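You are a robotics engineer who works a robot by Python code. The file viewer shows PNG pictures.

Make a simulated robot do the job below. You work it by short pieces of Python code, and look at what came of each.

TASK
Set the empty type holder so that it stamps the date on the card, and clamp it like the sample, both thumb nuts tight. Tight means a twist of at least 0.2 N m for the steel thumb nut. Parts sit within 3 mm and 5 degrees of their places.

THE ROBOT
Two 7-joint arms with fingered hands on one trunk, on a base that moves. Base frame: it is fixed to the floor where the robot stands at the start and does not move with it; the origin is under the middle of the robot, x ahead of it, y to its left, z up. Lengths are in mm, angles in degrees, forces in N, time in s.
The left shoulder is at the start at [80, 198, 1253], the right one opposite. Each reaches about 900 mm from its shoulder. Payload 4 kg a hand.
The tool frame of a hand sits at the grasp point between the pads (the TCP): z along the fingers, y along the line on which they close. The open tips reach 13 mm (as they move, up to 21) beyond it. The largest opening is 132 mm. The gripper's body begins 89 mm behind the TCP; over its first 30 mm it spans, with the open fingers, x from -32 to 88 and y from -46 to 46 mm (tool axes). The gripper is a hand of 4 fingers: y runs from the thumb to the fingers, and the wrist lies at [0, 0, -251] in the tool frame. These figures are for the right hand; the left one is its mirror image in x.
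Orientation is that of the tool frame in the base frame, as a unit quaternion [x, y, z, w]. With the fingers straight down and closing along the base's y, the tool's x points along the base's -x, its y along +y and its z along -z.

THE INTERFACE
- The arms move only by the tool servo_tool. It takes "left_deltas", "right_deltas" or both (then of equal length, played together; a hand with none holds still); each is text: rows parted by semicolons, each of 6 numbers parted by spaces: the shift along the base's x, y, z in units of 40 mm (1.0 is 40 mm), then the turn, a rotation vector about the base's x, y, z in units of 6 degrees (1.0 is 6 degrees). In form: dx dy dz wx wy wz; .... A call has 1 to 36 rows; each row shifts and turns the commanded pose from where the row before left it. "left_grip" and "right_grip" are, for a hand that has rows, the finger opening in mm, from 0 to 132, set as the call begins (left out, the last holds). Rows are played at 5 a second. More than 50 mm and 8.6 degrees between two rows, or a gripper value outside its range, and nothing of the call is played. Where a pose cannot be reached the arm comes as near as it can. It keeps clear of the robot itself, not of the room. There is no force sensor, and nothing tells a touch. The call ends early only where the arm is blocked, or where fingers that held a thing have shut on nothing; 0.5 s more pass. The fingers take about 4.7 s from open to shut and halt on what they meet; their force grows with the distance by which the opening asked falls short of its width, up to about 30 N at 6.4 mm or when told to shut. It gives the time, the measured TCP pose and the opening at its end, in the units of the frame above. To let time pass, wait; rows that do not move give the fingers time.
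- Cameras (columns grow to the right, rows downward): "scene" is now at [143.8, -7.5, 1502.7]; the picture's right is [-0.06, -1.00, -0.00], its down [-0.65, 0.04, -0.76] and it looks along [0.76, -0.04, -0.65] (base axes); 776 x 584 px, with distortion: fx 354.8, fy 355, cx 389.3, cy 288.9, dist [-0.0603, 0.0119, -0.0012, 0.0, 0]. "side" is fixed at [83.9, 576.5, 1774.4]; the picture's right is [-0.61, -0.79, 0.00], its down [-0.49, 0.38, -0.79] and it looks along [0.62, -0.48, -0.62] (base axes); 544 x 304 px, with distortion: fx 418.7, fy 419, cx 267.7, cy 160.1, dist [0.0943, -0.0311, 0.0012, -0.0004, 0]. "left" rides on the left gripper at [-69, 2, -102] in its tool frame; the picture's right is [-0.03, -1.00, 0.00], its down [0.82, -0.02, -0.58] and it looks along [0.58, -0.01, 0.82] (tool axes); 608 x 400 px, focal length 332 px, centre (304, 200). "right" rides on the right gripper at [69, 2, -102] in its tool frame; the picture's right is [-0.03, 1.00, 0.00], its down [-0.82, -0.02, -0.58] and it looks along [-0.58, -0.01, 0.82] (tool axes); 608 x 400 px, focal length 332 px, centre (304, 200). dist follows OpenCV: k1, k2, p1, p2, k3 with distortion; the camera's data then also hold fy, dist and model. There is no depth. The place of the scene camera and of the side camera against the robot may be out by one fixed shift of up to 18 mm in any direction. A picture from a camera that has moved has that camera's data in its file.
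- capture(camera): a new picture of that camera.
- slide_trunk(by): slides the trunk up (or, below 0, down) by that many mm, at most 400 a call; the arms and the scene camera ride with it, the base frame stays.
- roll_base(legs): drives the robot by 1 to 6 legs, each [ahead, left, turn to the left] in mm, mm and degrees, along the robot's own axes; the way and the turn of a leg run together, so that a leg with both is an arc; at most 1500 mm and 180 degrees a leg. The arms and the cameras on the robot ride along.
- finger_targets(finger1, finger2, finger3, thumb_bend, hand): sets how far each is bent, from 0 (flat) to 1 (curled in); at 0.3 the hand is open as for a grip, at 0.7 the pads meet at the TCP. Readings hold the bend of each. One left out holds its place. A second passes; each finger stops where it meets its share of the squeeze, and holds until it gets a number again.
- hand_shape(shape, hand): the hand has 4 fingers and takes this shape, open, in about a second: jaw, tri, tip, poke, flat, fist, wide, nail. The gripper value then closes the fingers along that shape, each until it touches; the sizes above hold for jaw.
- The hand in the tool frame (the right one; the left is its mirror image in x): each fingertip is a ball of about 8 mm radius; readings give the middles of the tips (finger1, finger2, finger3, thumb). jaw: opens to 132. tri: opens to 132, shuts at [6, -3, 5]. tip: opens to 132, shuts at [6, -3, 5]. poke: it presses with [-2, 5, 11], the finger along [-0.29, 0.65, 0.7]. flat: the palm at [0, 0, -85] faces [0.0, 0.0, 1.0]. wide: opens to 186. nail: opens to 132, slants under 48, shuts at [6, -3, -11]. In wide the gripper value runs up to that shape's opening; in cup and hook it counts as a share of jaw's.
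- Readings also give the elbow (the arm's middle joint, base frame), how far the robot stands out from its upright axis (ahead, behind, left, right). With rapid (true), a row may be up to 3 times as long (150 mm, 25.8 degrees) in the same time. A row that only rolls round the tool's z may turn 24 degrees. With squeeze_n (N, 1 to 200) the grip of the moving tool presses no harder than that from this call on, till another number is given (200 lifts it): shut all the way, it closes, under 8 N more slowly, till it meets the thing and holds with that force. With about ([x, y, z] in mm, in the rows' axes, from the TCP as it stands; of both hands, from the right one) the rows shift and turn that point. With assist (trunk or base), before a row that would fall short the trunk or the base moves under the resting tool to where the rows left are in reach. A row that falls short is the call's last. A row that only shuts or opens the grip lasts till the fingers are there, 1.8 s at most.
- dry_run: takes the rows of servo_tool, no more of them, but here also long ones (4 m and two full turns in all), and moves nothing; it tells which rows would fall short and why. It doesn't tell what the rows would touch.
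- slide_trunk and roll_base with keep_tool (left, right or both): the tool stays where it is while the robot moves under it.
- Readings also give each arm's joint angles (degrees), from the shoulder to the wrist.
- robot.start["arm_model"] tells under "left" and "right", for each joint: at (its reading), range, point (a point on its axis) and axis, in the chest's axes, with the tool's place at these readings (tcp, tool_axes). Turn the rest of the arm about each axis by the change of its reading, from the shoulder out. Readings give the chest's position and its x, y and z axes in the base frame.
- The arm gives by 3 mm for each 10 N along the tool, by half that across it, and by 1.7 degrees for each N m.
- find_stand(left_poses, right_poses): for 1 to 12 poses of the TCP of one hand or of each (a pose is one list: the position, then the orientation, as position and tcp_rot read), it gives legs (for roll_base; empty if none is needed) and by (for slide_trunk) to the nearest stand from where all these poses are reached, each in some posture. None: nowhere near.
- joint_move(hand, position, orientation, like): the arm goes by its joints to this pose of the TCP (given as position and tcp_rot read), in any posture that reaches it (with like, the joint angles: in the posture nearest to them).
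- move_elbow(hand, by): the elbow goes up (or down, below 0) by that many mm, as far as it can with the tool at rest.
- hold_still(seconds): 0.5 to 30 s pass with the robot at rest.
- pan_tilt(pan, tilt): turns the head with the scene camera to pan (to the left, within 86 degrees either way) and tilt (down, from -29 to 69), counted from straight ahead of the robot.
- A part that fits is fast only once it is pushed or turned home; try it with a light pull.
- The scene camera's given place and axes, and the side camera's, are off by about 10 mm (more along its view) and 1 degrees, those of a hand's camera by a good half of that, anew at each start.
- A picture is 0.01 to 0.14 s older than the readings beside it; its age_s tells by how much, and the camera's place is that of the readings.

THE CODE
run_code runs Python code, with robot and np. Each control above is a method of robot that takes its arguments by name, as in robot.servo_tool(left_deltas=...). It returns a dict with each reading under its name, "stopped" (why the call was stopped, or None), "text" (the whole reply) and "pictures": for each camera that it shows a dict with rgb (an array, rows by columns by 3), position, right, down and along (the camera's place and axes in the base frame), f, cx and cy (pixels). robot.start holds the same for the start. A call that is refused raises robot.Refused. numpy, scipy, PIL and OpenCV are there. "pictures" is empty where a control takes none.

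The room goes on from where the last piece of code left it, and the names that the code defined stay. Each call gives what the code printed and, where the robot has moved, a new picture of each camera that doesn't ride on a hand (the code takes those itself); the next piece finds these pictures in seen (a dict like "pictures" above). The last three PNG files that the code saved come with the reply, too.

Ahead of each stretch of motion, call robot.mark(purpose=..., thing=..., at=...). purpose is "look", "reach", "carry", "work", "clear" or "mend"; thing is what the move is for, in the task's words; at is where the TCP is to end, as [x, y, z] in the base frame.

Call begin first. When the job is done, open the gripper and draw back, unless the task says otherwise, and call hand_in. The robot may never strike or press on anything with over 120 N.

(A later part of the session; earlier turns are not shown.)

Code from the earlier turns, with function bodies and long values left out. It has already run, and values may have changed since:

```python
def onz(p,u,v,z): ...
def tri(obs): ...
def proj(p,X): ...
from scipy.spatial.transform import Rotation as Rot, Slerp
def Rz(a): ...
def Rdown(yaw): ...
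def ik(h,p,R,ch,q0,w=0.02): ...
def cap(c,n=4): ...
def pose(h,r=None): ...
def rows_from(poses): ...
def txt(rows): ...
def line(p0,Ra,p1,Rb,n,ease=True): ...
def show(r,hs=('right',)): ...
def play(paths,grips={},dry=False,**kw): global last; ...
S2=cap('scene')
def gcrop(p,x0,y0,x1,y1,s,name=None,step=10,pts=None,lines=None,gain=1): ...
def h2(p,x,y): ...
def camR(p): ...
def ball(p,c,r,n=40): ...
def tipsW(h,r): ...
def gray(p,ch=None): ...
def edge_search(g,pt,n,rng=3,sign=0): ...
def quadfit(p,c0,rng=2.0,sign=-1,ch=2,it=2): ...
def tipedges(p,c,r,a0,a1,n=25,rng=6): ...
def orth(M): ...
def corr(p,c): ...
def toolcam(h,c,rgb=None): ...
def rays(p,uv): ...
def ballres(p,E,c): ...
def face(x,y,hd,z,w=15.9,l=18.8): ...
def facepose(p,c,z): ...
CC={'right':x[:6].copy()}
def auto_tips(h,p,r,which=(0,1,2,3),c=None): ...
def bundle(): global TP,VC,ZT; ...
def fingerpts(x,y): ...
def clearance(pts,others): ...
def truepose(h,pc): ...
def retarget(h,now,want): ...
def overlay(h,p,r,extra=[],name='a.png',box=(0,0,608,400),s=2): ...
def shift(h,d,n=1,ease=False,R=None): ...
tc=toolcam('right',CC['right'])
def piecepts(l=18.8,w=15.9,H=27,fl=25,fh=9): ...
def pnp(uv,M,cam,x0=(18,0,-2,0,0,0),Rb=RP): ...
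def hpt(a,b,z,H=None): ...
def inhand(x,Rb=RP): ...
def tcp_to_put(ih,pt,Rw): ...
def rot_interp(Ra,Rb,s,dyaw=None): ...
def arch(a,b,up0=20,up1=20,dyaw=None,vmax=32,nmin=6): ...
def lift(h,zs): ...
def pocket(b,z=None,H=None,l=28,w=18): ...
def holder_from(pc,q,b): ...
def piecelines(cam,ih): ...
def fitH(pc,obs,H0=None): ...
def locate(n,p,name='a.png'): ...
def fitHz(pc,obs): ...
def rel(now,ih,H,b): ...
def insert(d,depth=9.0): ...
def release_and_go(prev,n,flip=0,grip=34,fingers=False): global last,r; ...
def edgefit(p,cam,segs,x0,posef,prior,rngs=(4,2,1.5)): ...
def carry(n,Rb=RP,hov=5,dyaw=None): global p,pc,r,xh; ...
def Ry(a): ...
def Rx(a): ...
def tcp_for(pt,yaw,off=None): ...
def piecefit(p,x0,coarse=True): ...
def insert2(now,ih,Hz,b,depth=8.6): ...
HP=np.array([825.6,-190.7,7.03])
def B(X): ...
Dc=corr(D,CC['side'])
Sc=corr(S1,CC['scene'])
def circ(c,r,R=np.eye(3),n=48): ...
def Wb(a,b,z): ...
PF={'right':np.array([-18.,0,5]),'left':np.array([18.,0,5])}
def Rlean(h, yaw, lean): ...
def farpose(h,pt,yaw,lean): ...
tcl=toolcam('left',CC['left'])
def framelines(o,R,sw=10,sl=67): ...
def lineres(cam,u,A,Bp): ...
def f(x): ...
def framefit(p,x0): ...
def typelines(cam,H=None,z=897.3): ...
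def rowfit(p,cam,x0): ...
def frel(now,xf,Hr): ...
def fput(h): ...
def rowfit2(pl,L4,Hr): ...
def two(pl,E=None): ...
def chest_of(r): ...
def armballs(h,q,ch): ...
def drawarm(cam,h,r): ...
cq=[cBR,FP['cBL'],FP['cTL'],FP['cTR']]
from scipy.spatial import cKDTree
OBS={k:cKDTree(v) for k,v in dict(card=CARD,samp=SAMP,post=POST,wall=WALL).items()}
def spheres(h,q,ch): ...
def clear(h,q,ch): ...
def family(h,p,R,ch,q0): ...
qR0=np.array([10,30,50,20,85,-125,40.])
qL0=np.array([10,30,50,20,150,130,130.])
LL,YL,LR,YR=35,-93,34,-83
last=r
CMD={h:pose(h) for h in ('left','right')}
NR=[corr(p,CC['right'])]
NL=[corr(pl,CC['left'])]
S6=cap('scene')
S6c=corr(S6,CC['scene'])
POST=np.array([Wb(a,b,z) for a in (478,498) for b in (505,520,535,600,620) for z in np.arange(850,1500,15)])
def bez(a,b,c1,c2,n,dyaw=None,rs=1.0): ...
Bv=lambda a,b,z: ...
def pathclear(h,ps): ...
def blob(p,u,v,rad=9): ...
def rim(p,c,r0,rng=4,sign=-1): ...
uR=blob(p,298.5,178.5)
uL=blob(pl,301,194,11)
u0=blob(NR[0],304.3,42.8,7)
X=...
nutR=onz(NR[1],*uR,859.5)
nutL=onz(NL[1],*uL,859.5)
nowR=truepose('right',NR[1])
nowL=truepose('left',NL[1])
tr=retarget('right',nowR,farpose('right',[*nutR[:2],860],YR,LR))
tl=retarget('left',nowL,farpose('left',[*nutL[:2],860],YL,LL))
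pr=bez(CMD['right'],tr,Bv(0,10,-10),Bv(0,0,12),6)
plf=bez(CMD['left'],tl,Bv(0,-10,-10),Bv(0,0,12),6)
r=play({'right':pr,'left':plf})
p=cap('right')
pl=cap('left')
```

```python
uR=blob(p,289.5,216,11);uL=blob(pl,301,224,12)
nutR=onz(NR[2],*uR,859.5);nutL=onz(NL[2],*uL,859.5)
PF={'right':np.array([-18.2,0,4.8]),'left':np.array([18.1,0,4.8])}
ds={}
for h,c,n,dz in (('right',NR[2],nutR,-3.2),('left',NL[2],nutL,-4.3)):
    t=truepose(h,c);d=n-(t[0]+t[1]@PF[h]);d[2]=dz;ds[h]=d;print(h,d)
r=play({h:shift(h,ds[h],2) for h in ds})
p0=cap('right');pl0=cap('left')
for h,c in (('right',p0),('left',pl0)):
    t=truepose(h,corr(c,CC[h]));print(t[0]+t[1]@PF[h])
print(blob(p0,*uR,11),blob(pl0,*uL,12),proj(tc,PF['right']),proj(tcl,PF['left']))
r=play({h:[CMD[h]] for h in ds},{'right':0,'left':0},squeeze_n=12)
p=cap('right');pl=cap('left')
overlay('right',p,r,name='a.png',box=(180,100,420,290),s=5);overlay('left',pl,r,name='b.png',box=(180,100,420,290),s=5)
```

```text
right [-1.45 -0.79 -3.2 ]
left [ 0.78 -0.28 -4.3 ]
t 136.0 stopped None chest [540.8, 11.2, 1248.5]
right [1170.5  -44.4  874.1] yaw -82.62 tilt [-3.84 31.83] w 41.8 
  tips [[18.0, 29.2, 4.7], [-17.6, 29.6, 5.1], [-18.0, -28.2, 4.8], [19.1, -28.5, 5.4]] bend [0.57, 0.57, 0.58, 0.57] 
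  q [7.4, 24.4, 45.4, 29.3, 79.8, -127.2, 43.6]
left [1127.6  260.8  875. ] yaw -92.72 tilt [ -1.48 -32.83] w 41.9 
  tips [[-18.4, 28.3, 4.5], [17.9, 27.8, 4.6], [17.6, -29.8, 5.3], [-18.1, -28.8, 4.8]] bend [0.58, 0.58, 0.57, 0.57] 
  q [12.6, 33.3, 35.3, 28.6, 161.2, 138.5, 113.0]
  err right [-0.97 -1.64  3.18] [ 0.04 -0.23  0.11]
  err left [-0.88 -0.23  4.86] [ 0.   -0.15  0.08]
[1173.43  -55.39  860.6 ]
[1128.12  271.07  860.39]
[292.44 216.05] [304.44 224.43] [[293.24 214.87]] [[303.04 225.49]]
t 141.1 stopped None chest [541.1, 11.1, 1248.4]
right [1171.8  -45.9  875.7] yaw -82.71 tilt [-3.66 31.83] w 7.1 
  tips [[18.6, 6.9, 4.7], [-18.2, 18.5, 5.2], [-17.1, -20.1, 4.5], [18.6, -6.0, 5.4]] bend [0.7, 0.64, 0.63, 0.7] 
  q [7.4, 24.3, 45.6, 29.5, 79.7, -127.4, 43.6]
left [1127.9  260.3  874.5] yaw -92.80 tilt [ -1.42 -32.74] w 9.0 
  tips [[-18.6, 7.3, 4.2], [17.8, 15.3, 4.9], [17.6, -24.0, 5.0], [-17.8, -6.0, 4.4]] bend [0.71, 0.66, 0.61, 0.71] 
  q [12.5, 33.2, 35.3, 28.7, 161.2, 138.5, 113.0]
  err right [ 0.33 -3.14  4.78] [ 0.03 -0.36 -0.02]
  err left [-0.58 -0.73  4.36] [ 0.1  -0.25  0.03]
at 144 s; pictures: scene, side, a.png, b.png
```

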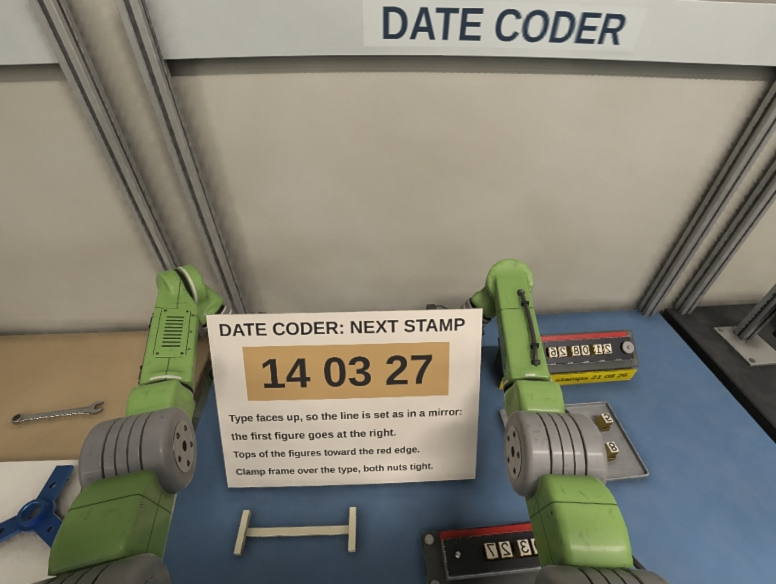

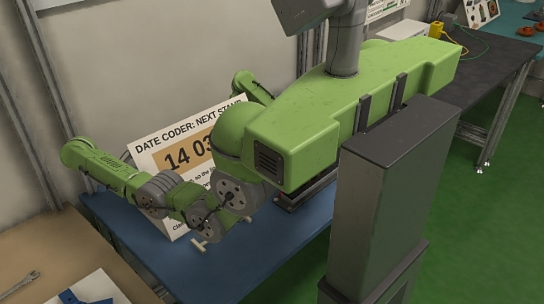

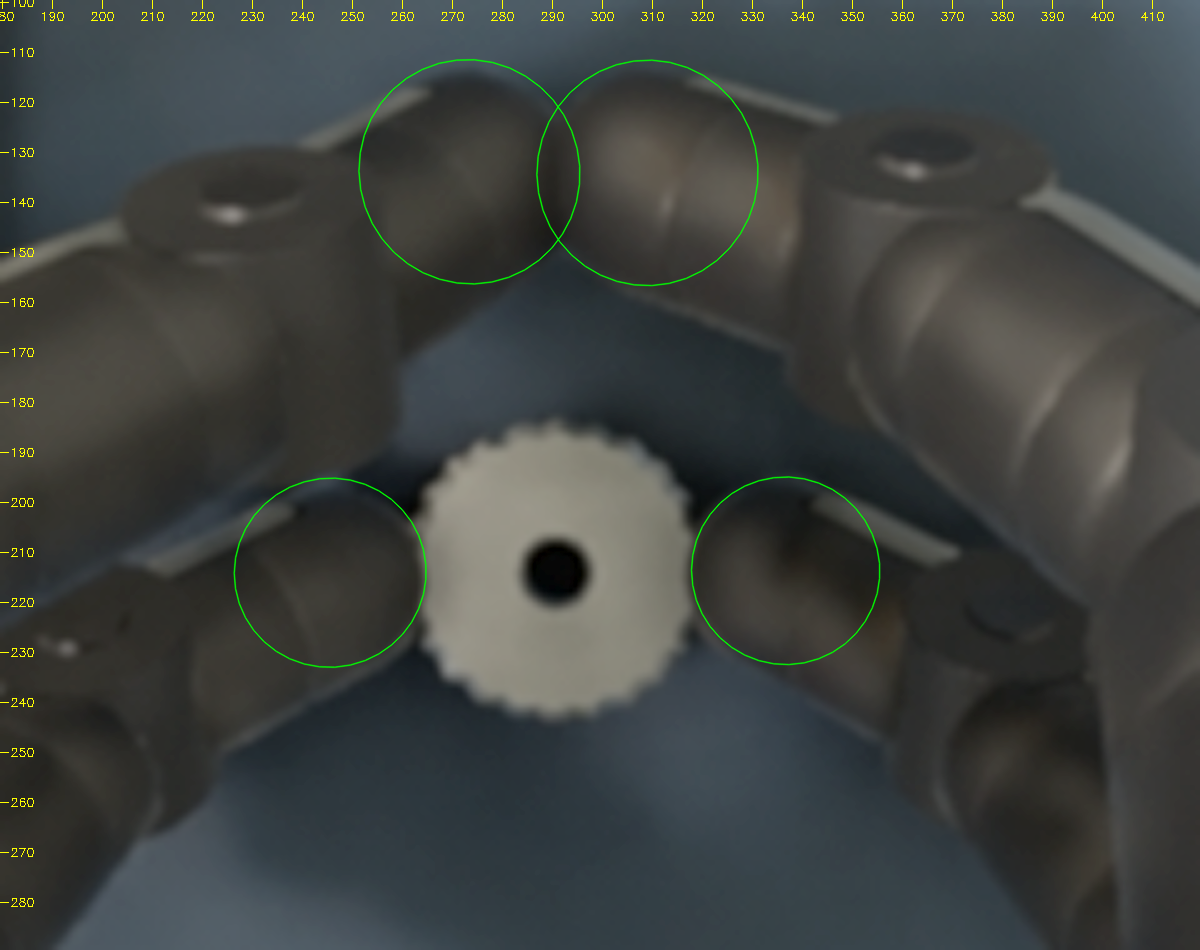

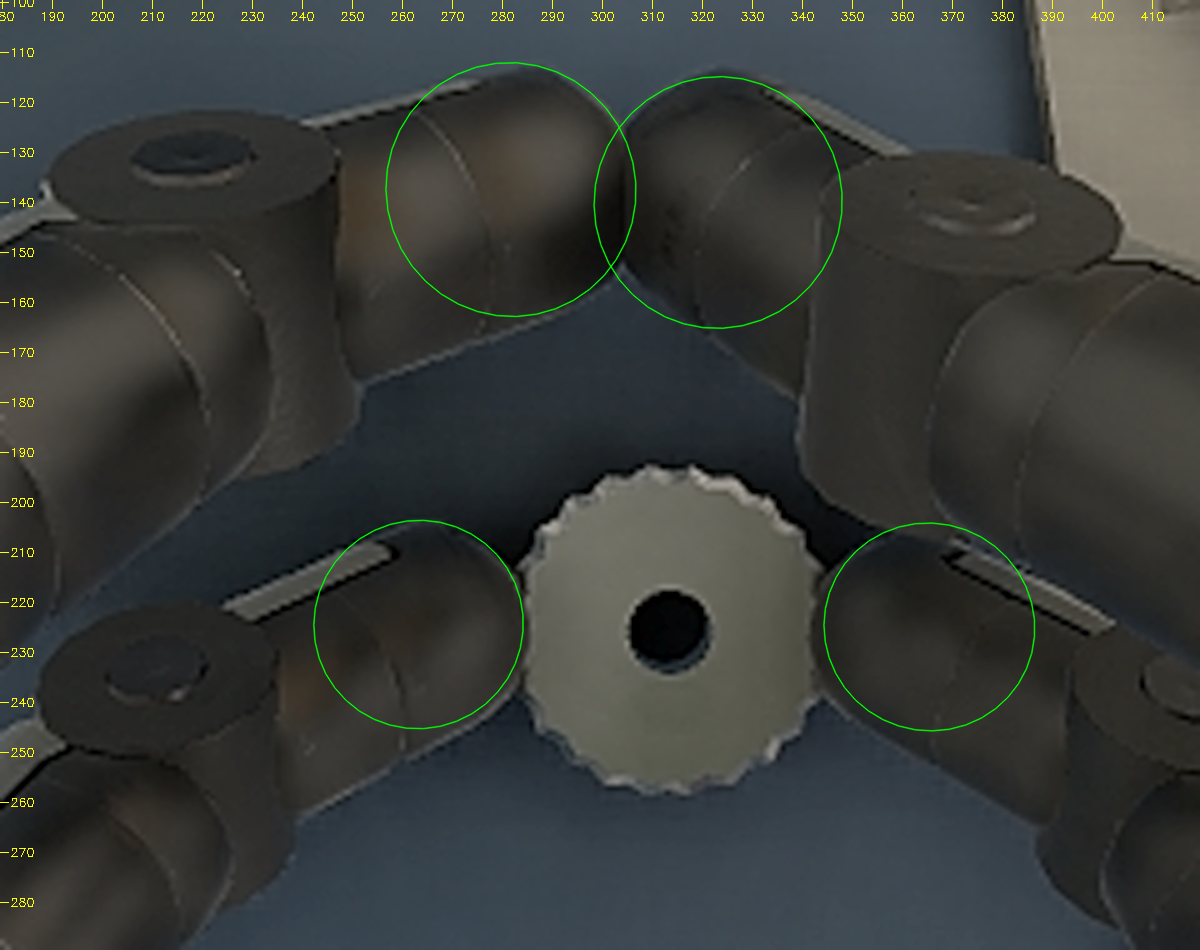

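```python
pg,plg=p,pl
robot.mark(purpose="carry",thing="thumb nuts, out from behind the card",at=[1181,-173,1007])
r=play({h:lift(h,[3,8,15,23]) for h in ds})
p=cap('right');pl=cap('left')
overlay('right',p,r,name='a.png',box=(180,100,420,290),s=5);overlay('left',pl,r,name='b.png',box=(180,100,420,290),s=5)
def nutsize(p,u,r0):
    u=blob(p,*u,12);E=rim(p,u,r0,4);d=np.linalg.norm(E-u,axis=1);m=np.abs(np.sin(np.linspace(0,2*np.pi,90,endpoint=False)))>.6
    return u,round(np.median(d[m]),2)
print(nutsize(pg,(291,214),28.5),nutsize(p,(291,214),28.5),nutsize(plg,(313,225),31.5),nutsize(pl,(313,225),31.5))
```

```text
t 145.8 stopped None chest [542.2, 11.7, 1247.0]
right [1171.4  -44.6  893.9] yaw -82.71 tilt [-3.88 31.62] w 7.3 
  tips [[18.3, 7.2, 3.5], [-18.2, 18.5, 5.2], [-17.1, -20.1, 4.5], [18.6, -6.0, 5.4]] bend [0.71, 0.64, 0.63, 0.7] 
  q [7.5, 23.5, 49.7, 28.3, 82.0, -130.5, 46.8]
left [1126.6  259.1  893.6] yaw -92.63 tilt [ -1.45 -32.81] w 9.0 
  tips [[-18.6, 7.3, 4.2], [17.8, 15.3, 4.9], [17.6, -24.0, 5.0], [-17.8, -6.0, 4.4]] bend [0.71, 0.66, 0.61, 0.71] 
  q [12.6, 32.0, 39.1, 28.7, 158.5, 142.8, 111.3]
  err right [-0.07 -1.84 -0.02] [-0.22 -0.15  0.05]
  err left [-1.88 -1.93  0.46] [ 0.03 -0.13  0.16]
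(array([290.76, 214.02]), np.float64(28.54)) (array([290.05, 213.83]), np.float64(29.44)) (array([313.44, 225.82]), np.float64(32.28)) (array([312.84, 225.37]), np.float64(32.38))
at 149 s; pictures: scene, side, a.png, b.png
```

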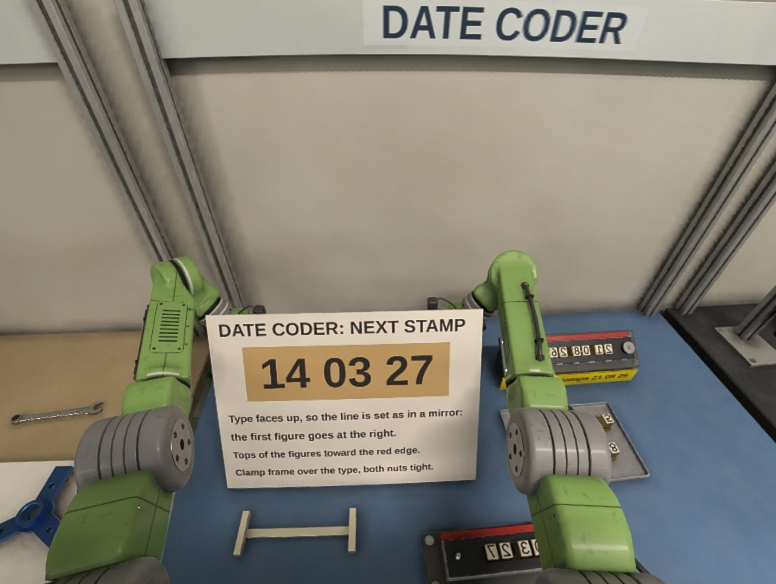

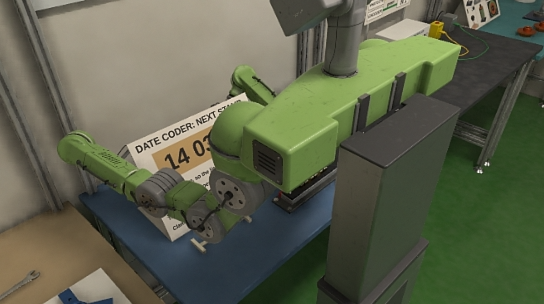

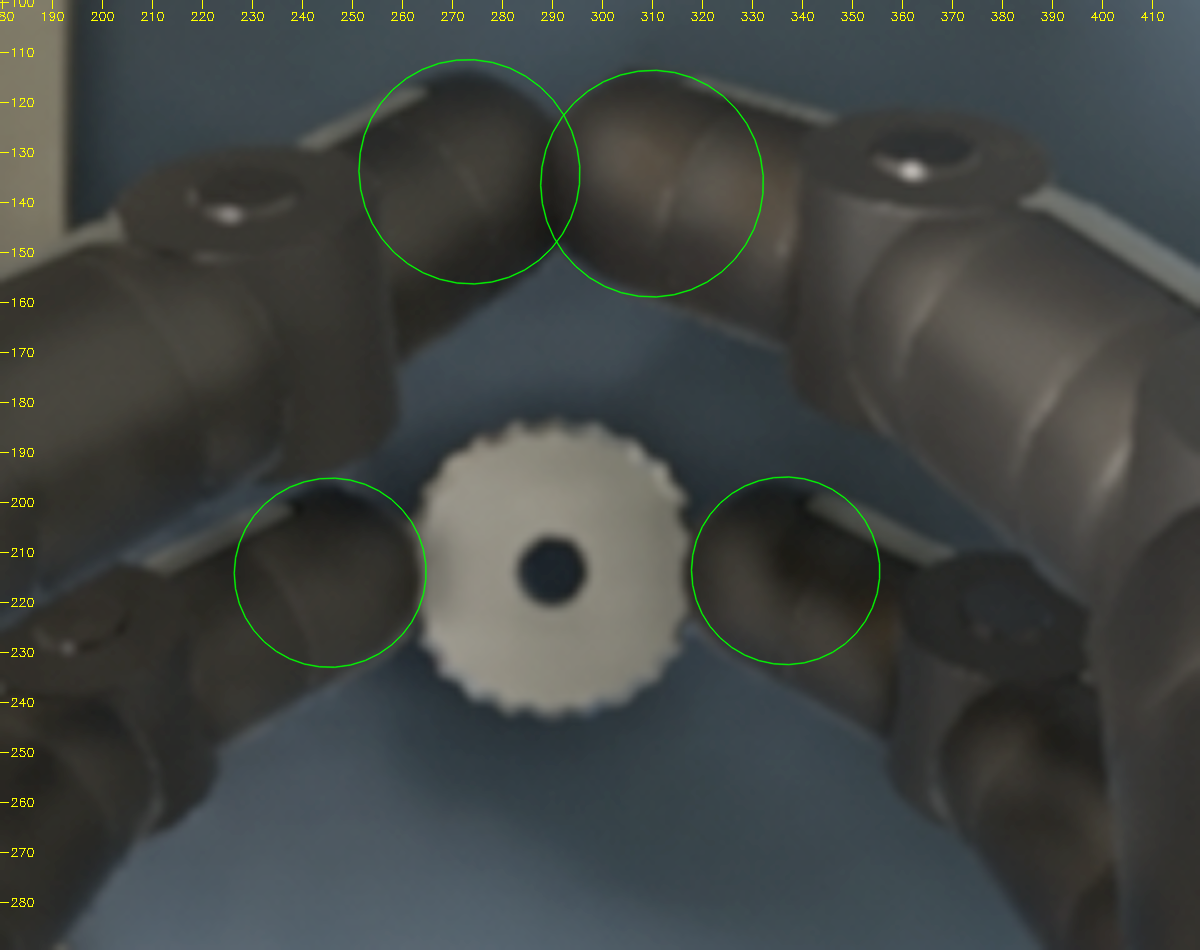

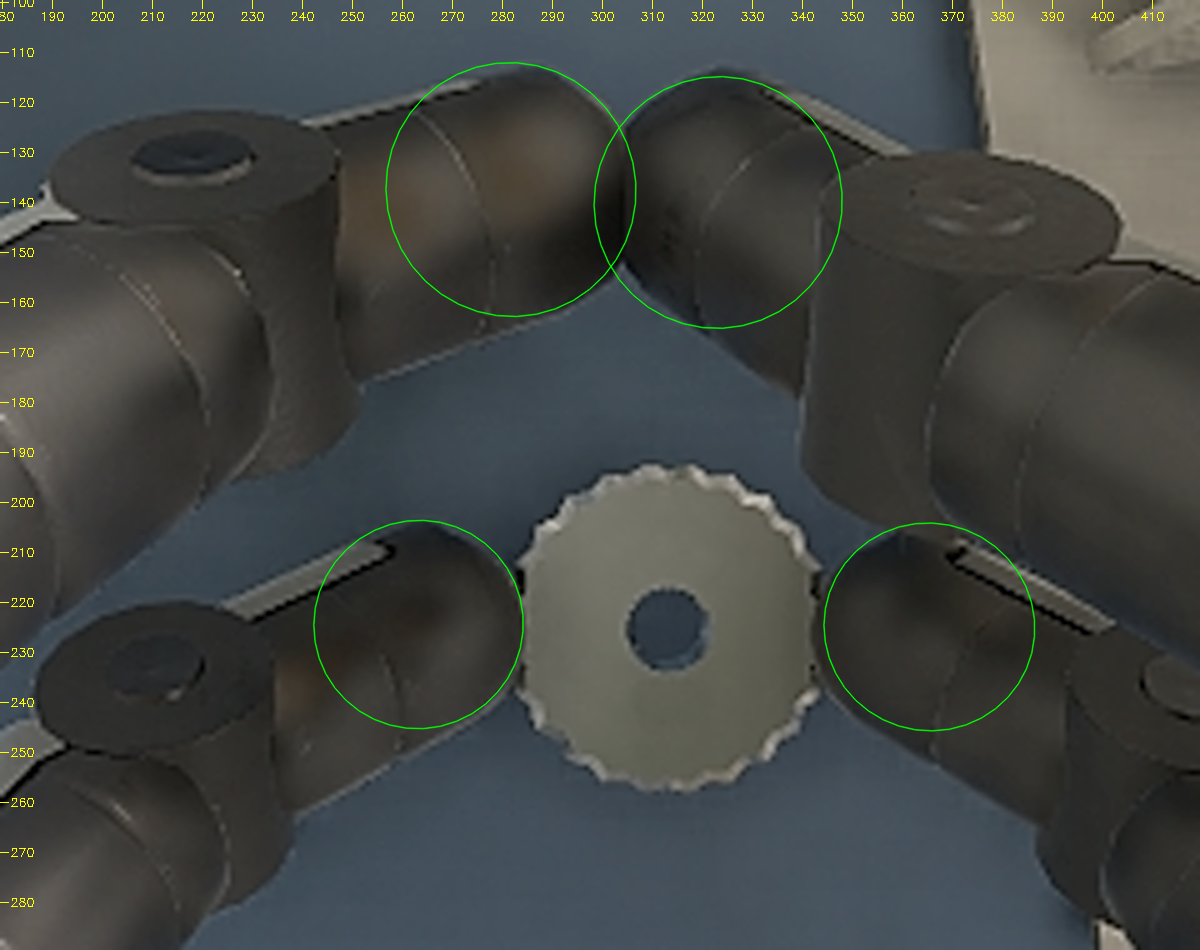

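```python
NAX={h:truepose(h,corr(c,CC[h]))[1].T@[0,0,1.] for h,c in (('right',pg),('left',plg))};print(NAX)
Rl=Rot.from_rotvec(-np.radians(30)*Rz(25)[:,0]).as_matrix()@Rdown(YL);tl=(Wb(290,590,945)-Rl@PF['left'],Rl)
tr=farpose('right',Wb(335,-38,985),YR,LR)
pr=bez(CMD['right'],tr,Bv(0,-25,35),Bv(0,40,-15),10);plf=bez(CMD['left'],tl,Bv(0,60,25),Bv(40,-40,0),10)
m1=pathclear('right',pr);m2=pathclear('left',plf)
ch0=chest_of(last);qr,_=ik('right',*tr,ch0,np.array(last['right_joint angles']));ql,_=ik('left',*tl,ch0,np.array(last['left_joint angles']))
DV=np.array([-275,-155,0.]);mn=min(m1,m2)
for s_ in np.linspace(0,1,11):
    c=(ch0[0]+Rz(7.03)@DV*s_,ch0[1]);a_=[v[0] for v in clear('right',qr,c).values()]+[v[0] for v in clear('left',ql,c).values()];mn=min(mn,*a_);print(round(s_,1),a_)
for h,b,q0,le,ys in (('right',-105,qR0,LR,range(-50,-240,-20)),('left',105,qL0,LL,range(-30,-160,-15))):
    q=q0
    for y in ys:
        q,e=ik(h,*farpose(h,Wb(0,b,905),y,le),c,q);print(h,y,q.round(),round(e))
d=play({'right':pr,'left':plf},dry=True)
```

```text
{'right': array([ 0.56,  0.01, -0.83]), 'left': array([-0.57,  0.  , -0.82])}
right [(25, 'c', 'f', 0), (33, 'c', 'f', 0), (44, 'c', 'f', 0), (48, 's', 'h', 0), (49, 's', 'f', 0), (41, 's', 'f', 0), (33, 's', 'f', 0), (29, 's', 'f', 0), (30, 's', 'f', 0), (32, 's', 'f', 0)] [  21.   32.   65.    9.  100. -153.   55.]
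left [(34, 'c', 'f', 0), (46, 'c', 'f', 0), (58, 'c', 'c', 0), (47, 'c', 'c', 0), (43, 'c', 'c', 0), (46, 'c', 'c', 0), (55, 'c', 'c', 0), (66, 'c', 'c', 0), (75, 'c', 'c', 0), (82, 'c', 'c', 0)] [ 32.  11.  71.  30. 146. 155.  85.]
0.0 [68, 32, 522, 105, 82, 602, 134, 159]
0.1 [67, 32, 543, 132, 70, 588, 162, 187]
0.2 [77, 33, 565, 160, 64, 574, 190, 214]
0.3 [92, 44, 588, 187, 50, 561, 218, 242]
0.4 [111, 58, 611, 215, 28, 549, 244, 269]
0.5 [130, 75, 636, 242, 20, 539, 272, 297]
0.6 [144, 96, 660, 270, 34, 531, 299, 324]
0.7 [161, 119, 686, 297, 47, 524, 327, 352]
0.8 [182, 144, 712, 325, 66, 519, 355, 379]
0.9 [204, 170, 738, 352, 90, 516, 383, 407]
1.0 [227, 195, 765, 380, 113, 515, 412, 434]
right -50 [  10.   21.   71.    3.   99. -161.   37.] 0
right -70 [  13.    8.   80.   13.   94. -149.   45.] 0
right -90 [  14.   -7.   86.   25.   86. -135.   53.] 0
right -110 [  14.  -21.   91.   38.   75. -122.   62.] 0
right -130 [  11.  -33.   93.   50.   62. -109.   75.] 0
right -150 [  6. -41.  94.  59.  46. -98.  93.] 0
right -170 [ -1. -45.  94.  63.  29. -94. 116.] 0
right -190 [ -9. -42.  94.  60.  15. -97. 143.] 0
right -210 [ -15.  -35.   94.   51.    8. -106.  171.] 0
right -230 [  -8.  -34.   94.   49.    8. -103.  171.] 84
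left -30 [-11.  28. -12. 127. 121. 163. 171.] 76
left -45 [ -9.  29. -12. 123. 135. 158. 171.] 42
left -60 [ -7.  28. -12. 117. 156. 143. 171.] 2
left -75 [ -5.  32. -13. 111. 153. 153. 150.] 0
left -90 [ -5.  43. -25. 107. 148. 163. 127.] 8
left -105 [ -6.  48. -25.  95. 148. 163. 112.] 34
left -120 [ -7.  59. -25.  72. 144. 163.  92.] 54
left -135 [ -9.  77. -25.  38. 135. 163.  71.] 50
left -150 [-12.  83. -25.  27. 128. 163.  56.] 35
every row is in reach
left fingertips at the last pose, as now bent (base frame): [[1043.0, 397.0, 964.0], [1055.0, 429.0, 950.0], [1018.0, 428.0, 941.0], [1031.0, 397.0, 961.0]]
right fingertips at the last pose, as now bent (base frame): [[1166.0, -159.0, 1006.0], [1180.0, -187.0, 985.0], [1142.0, -191.0, 985.0], [1153.0, -160.0, 1005.0]]
at 151 s; pictures: scene, side
```

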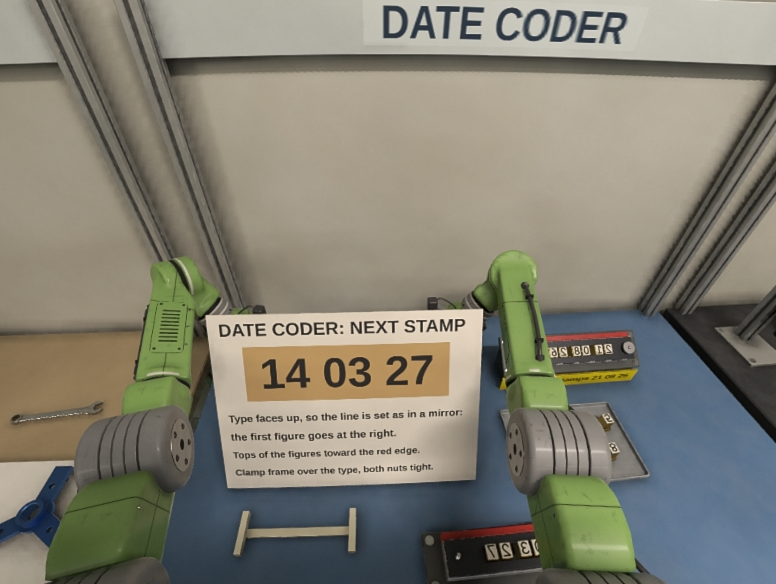

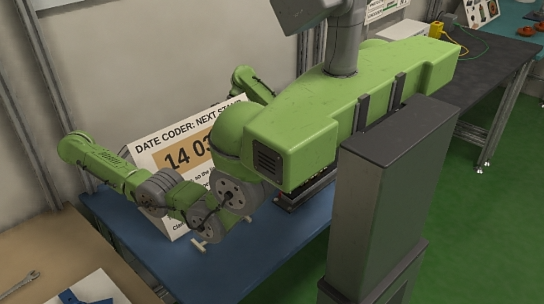

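```python
tl=(Wb(290,600,945)-Rl@PF['left'],Rl)
plf=bez(CMD['left'],tl,Bv(0,60,25),Bv(40,-40,0),10)
r=play({'right':pr,'left':plf})
assert r['stopped'] is None
ch0=chest_of(last);DV=np.array([-315,-150,0.]);mn=999
for s_ in np.linspace(0,1,21):
    c=(ch0[0]+Rz(6.6)@DV*s_,ch0[1]);mn=min(mn,*[v[0] for h in ('left','right') for v in clear(h,r[h+'_joint angles'],c).values()])
print(mn);assert mn>24
robot.mark(purpose="carry",thing="thumb nuts to the studs",at=farpose('right',Wb(0,-105,905),-70,LR)[0].round().tolist())
r=robot.roll_base(legs=[[float(DV[0]),float(DV[1]),0]]);last=r;show(r,('left','right'));print(r['robot x, y, heading'],B([*r['robot x, y, heading'][:2],0]))
CMD={h:pose(h) for h in ('left','right')}
p=cap('right');pl=cap('left');pc=corr(p,CC['right'])
overlay('right',p,r,[proj(pc,circ(Wb(0,-105,896),3))],name='a.png');overlay('left',pl,r,name='b.png')
print(nutsize(p,(291,214),28.5),nutsize(pl,(313,225),31.5))
```

```text
t 155.6 stopped None chest [539.9, 12.6, 1249.2]
right [1160.6 -176.3 1000.2] yaw -83.05 tilt [-3.95 31.88] w 7.2 
  tips [[18.3, 7.2, 3.5], [-17.7, 17.0, 5.6], [-17.1, -20.1, 4.5], [18.6, -6.0, 5.4]] bend [0.71, 0.64, 0.63, 0.7] 
  q [21.4, 31.1, 65.5, 9.4, 100.7, -154.3, 56.4]
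left [1034.6  424.1  959.2] yaw -92.77 tilt [ 12.2  -26.12] w 8.5 
  tips [[-18.6, 7.3, 4.2], [17.8, 15.3, 4.9], [17.6, -24.0, 5.0], [-17.8, -6.0, 4.4]] bend [0.71, 0.66, 0.61, 0.71] 
  q [33.4, 11.3, 70.3, 30.6, 144.4, 157.8, 82.5]
  err right [-0.62 -1.2   1.04] [ 0.09  0.08 -0.03]
  err left [-2.52 -2.22  2.05] [-0.23 -0.    0.2 ]
35
t 158.8 stopped None chest [242.6, -172.4, 1249.1]
left [738.4 238.  958.8] yaw -92.77 tilt [ 12.2  -26.12] w 8.5 
  tips [[-18.6, 7.3, 4.2], [17.8, 15.3, 4.9], [17.6, -24.0, 5.0], [-17.8, -6.0, 4.4]] bend [0.71, 0.66, 0.61, 0.71] 
  q [33.4, 11.4, 70.2, 30.5, 144.3, 157.8, 82.6]
right [ 860.9 -363.4  999.1] yaw -83.13 tilt [-3.93 31.9 ] w 7.2 
  tips [[18.3, 7.2, 3.5], [-17.7, 17.0, 5.6], [-17.1, -20.1, 4.5], [18.6, -6.0, 5.4]] bend [0.71, 0.64, 0.63, 0.7] 
  q [21.4, 31.0, 65.6, 9.4, 100.7, -154.3, 56.4]
[239.4, -174.5, 6.6] [-579.81   87.82    0.  ]
(array([284.29, 204.65]), np.float64(29.91)) (array([313.09, 225.04]), np.float64(30.17))
at 162 s; pictures: scene, side, a.png, b.png
```

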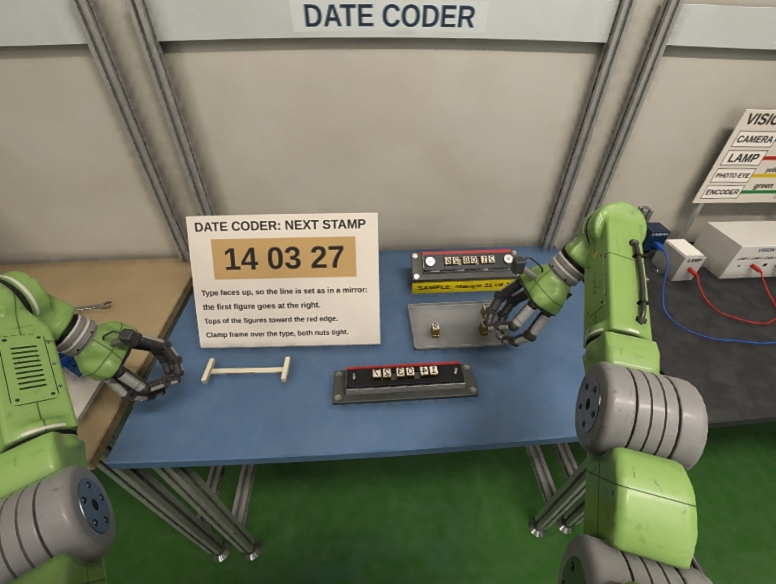

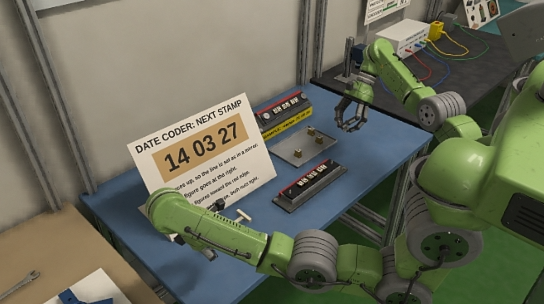

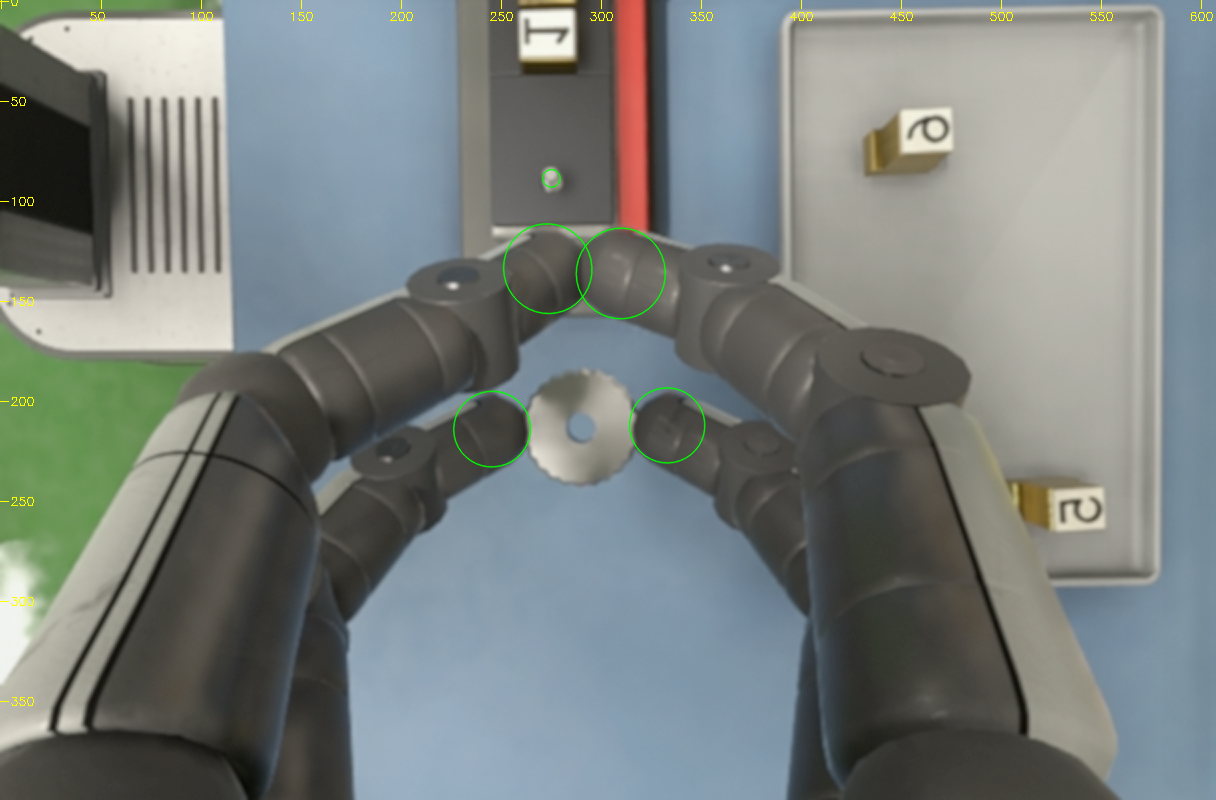

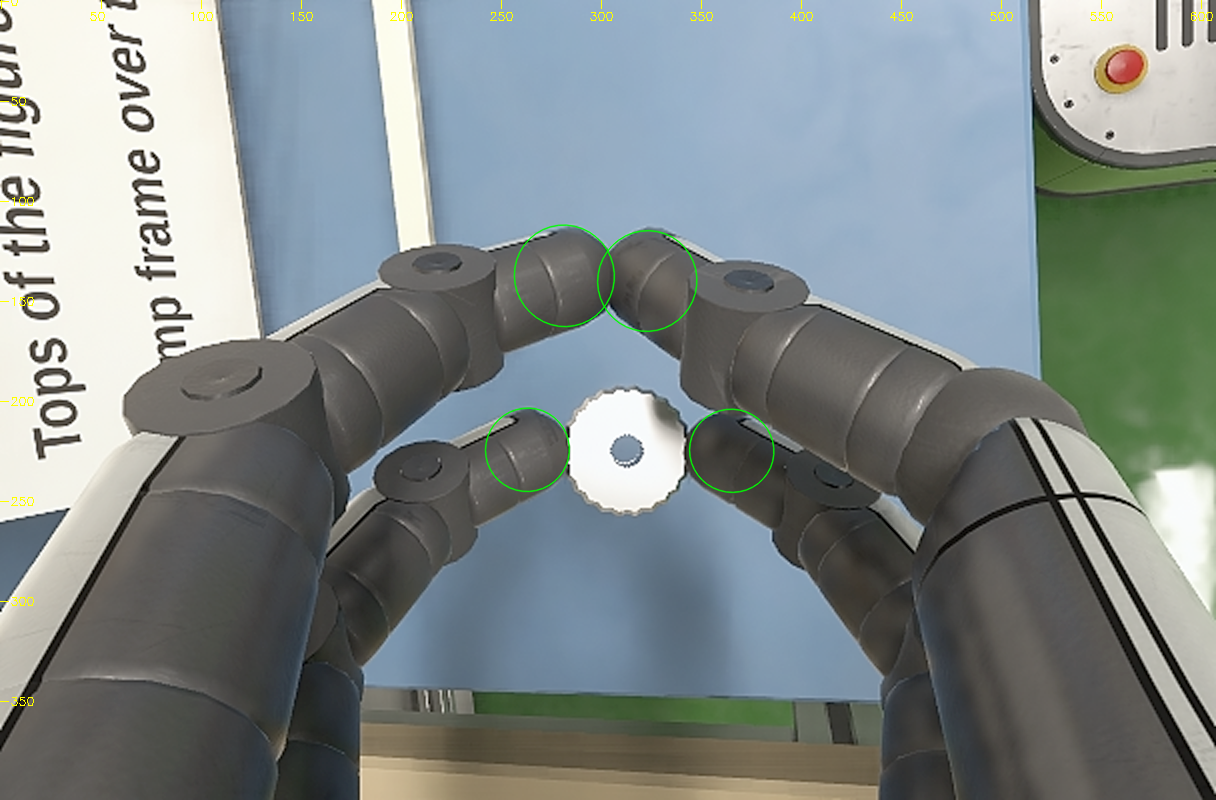

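```python
def nut_in_tool(h,u):
    t=toolcam(h,CC[h]);d=rays(t,u)[0];k=(PF[h]-t['position'])@NAX[h]/(d@NAX[h]);return t['position']+k*d
NUT={'right':nut_in_tool('right',np.array([290.1,213.6])),'left':nut_in_tool('left',np.array([313.0,225.2]))};print(NUT)
def nutpose(h,pt,yaw):
    R=Rlean(h,yaw,LR if h=='right' else LL);a=R@NAX[h];v=np.cross(a,[0,0,1.]);R=Rot.from_rotvec(v).as_matrix()@R
    return np.array(pt,float)-R@NUT[h],R
studR=onz(pc,275,87.7,896);print(B(studR))
now=truepose('right',pc)
t=retarget('right',now,nutpose('right',[*studR[:2],912],-72))
robot.mark(purpose="carry",thing="right thumb nut onto its stud",at=(t[0]-[0,0,8]).round().tolist())
ps=bez(CMD['right'],t,Bv(0,15,-15),Bv(0,0,30),8)
d=play({'right':ps},dry=True);assert 'every row is in reach' in d['text']
r=play({'right':ps})
p=cap('right');pc=corr(p,CC['right'])
def holderlines(cam,H=None):
    L=[[hpt(a,b,884,H) for a,b in [(22,s*60),(22,s*120),(-22,s*120),(-22,s*60)]] for s in (1,-1)]+[[hpt(a,s*67,884,H) for a in (-22,22)] for s in (1,-1)]
    L+=[circ(hpt(0,s*105,896,H),3) for s in (1,-1)]
    return [proj(cam,np.array(l)) for l in L if ((np.array(l)-cam['position'])@cam['along']).min()>20]
overlay('right',p,r,holderlines(pc),name='a.png');gcrop(p,245,170,335,260,10,'b.png',step=5)
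```

```text
{'right': array([-17.73,  -1.33,   5.11]), 'left': array([17.98, -3.85,  4.88])}
[  -0.13 -104.32  896.  ]
every row is in reach
right fingertips at the last pose, as now bent (base frame): [[838.0, -265.0, 933.0], [856.0, -289.0, 912.0], [821.0, -301.0, 912.0], [825.0, -268.0, 932.0]]
t 164.7 stopped None chest [243.6, -172.7, 1249.1]
right [ 835.8 -281.9  925.5] yaw -71.56 tilt [-9.6  30.05] w 7.2 
  tips [[18.3, 7.2, 3.5], [-17.7, 17.0, 5.6], [-17.1, -20.1, 4.5], [18.6, -6.0, 5.4]] bend [0.71, 0.64, 0.63, 0.7] 
  q [12.3, 20.5, 62.7, 19.1, 93.9, -148.2, 46.6]
  err right [ 0.01  1.67 -0.15] [-0.37 -0.3   0.32]
at 166 s; pictures: scene, side, a.png, b.png
```

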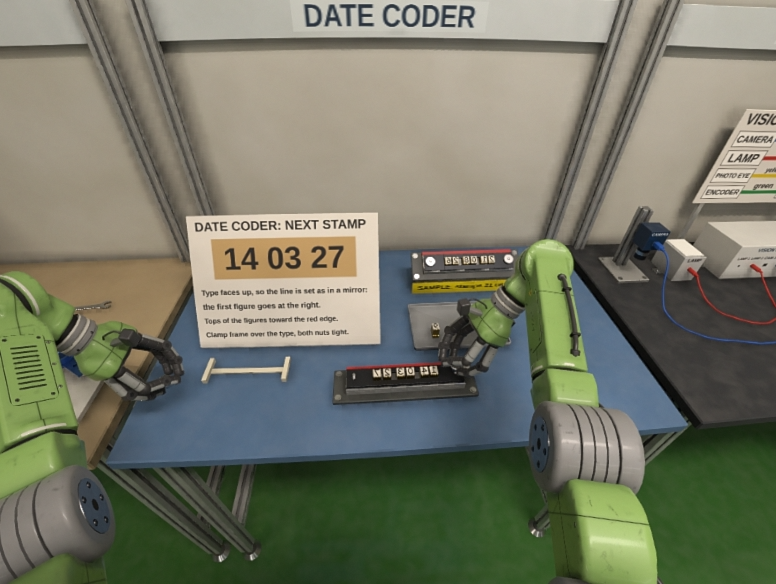

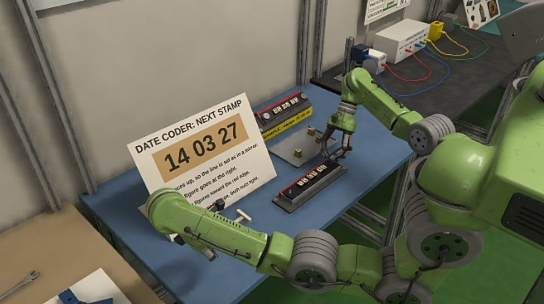

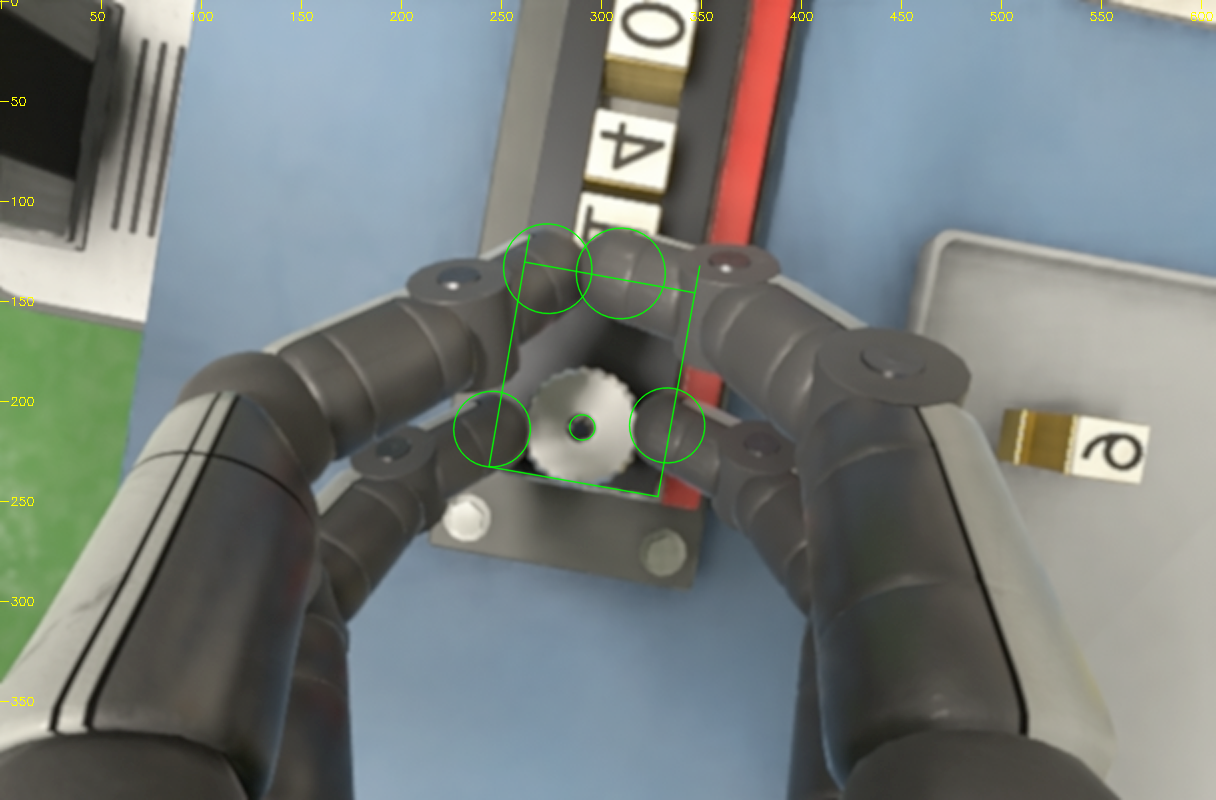

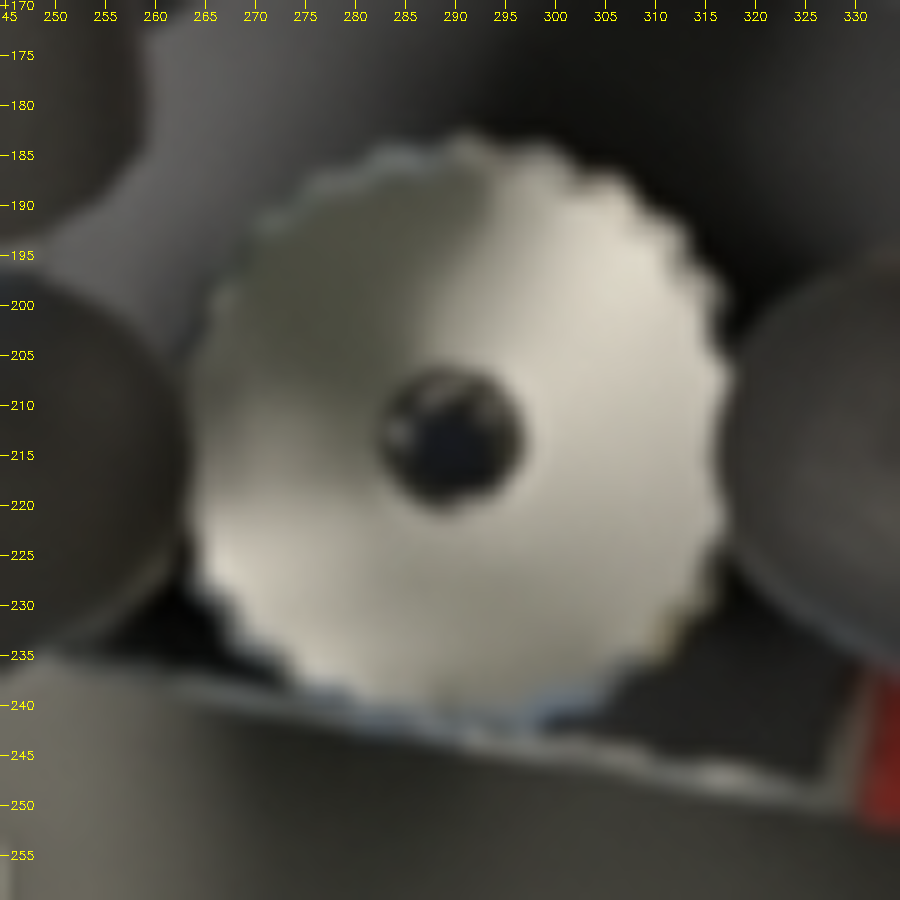

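```python
now=truepose('right',pc);nw=now[0]+now[1]@NUT['right'];st=onz(pc,290.2,213.8,896);print(B(nw),B(st))
d=st-nw;d[2]=0
c0=CMD['right'][0]+d;R_=CMD['right'][1];T=nw[2]-904
r=play({'right':[(c0-[0,0,T*s],R_) for s in (.15,.5,.8,1)]})
def look(h,name='b.png'):
    global p,pc,now
    p=cap(h);pc=corr(p,CC[h]);now=truepose(h,pc);print('nut at',B(now[0]+now[1]@NUT[h]),'cmd',B(CMD[h][0]+CMD[h][1]@NUT[h]),'tcp-based',B(pose(h)[0]+pose(h)[1]@NUT[h]))
    u=int(proj(toolcam(h,CC[h]),NUT[h])[0,0])
    gcrop(p,u-75,150,u+75,290,7,name,step=10,lines=holderlines(pc)[:4])
look('right')
Sx=cap('scene');Dx=cap('side');gcrop(Sx,420,340,500,400,10,'a.png');gcrop(Dx,310,140,360,190,14,'c.png')
```

```text
[   0.1  -104.02  912.42] [  -0.17 -105.31  896.  ]
t 169.6 stopped None chest [243.7, -172.2, 1245.8]
right [ 836.8 -283.8  917.5] yaw -71.73 tilt [-9.5  30.28] w 7.2 
  tips [[18.3, 7.2, 3.5], [-17.7, 17.0, 5.6], [-17.1, -20.1, 4.5], [18.6, -6.0, 5.4]] bend [0.71, 0.64, 0.63, 0.7] 
  q [12.6, 20.6, 61.0, 20.6, 94.2, -148.6, 46.8]
  err right [1.12 1.09 0.27] [-0.13 -0.29  0.13]
nut at [   0.31 -105.21  902.39] cmd [  -0.52 -106.62  903.1 ] tcp-based [   0.83 -105.71  903.42]
at 174 s; pictures: scene, side, b.png, a.png, c.png
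```

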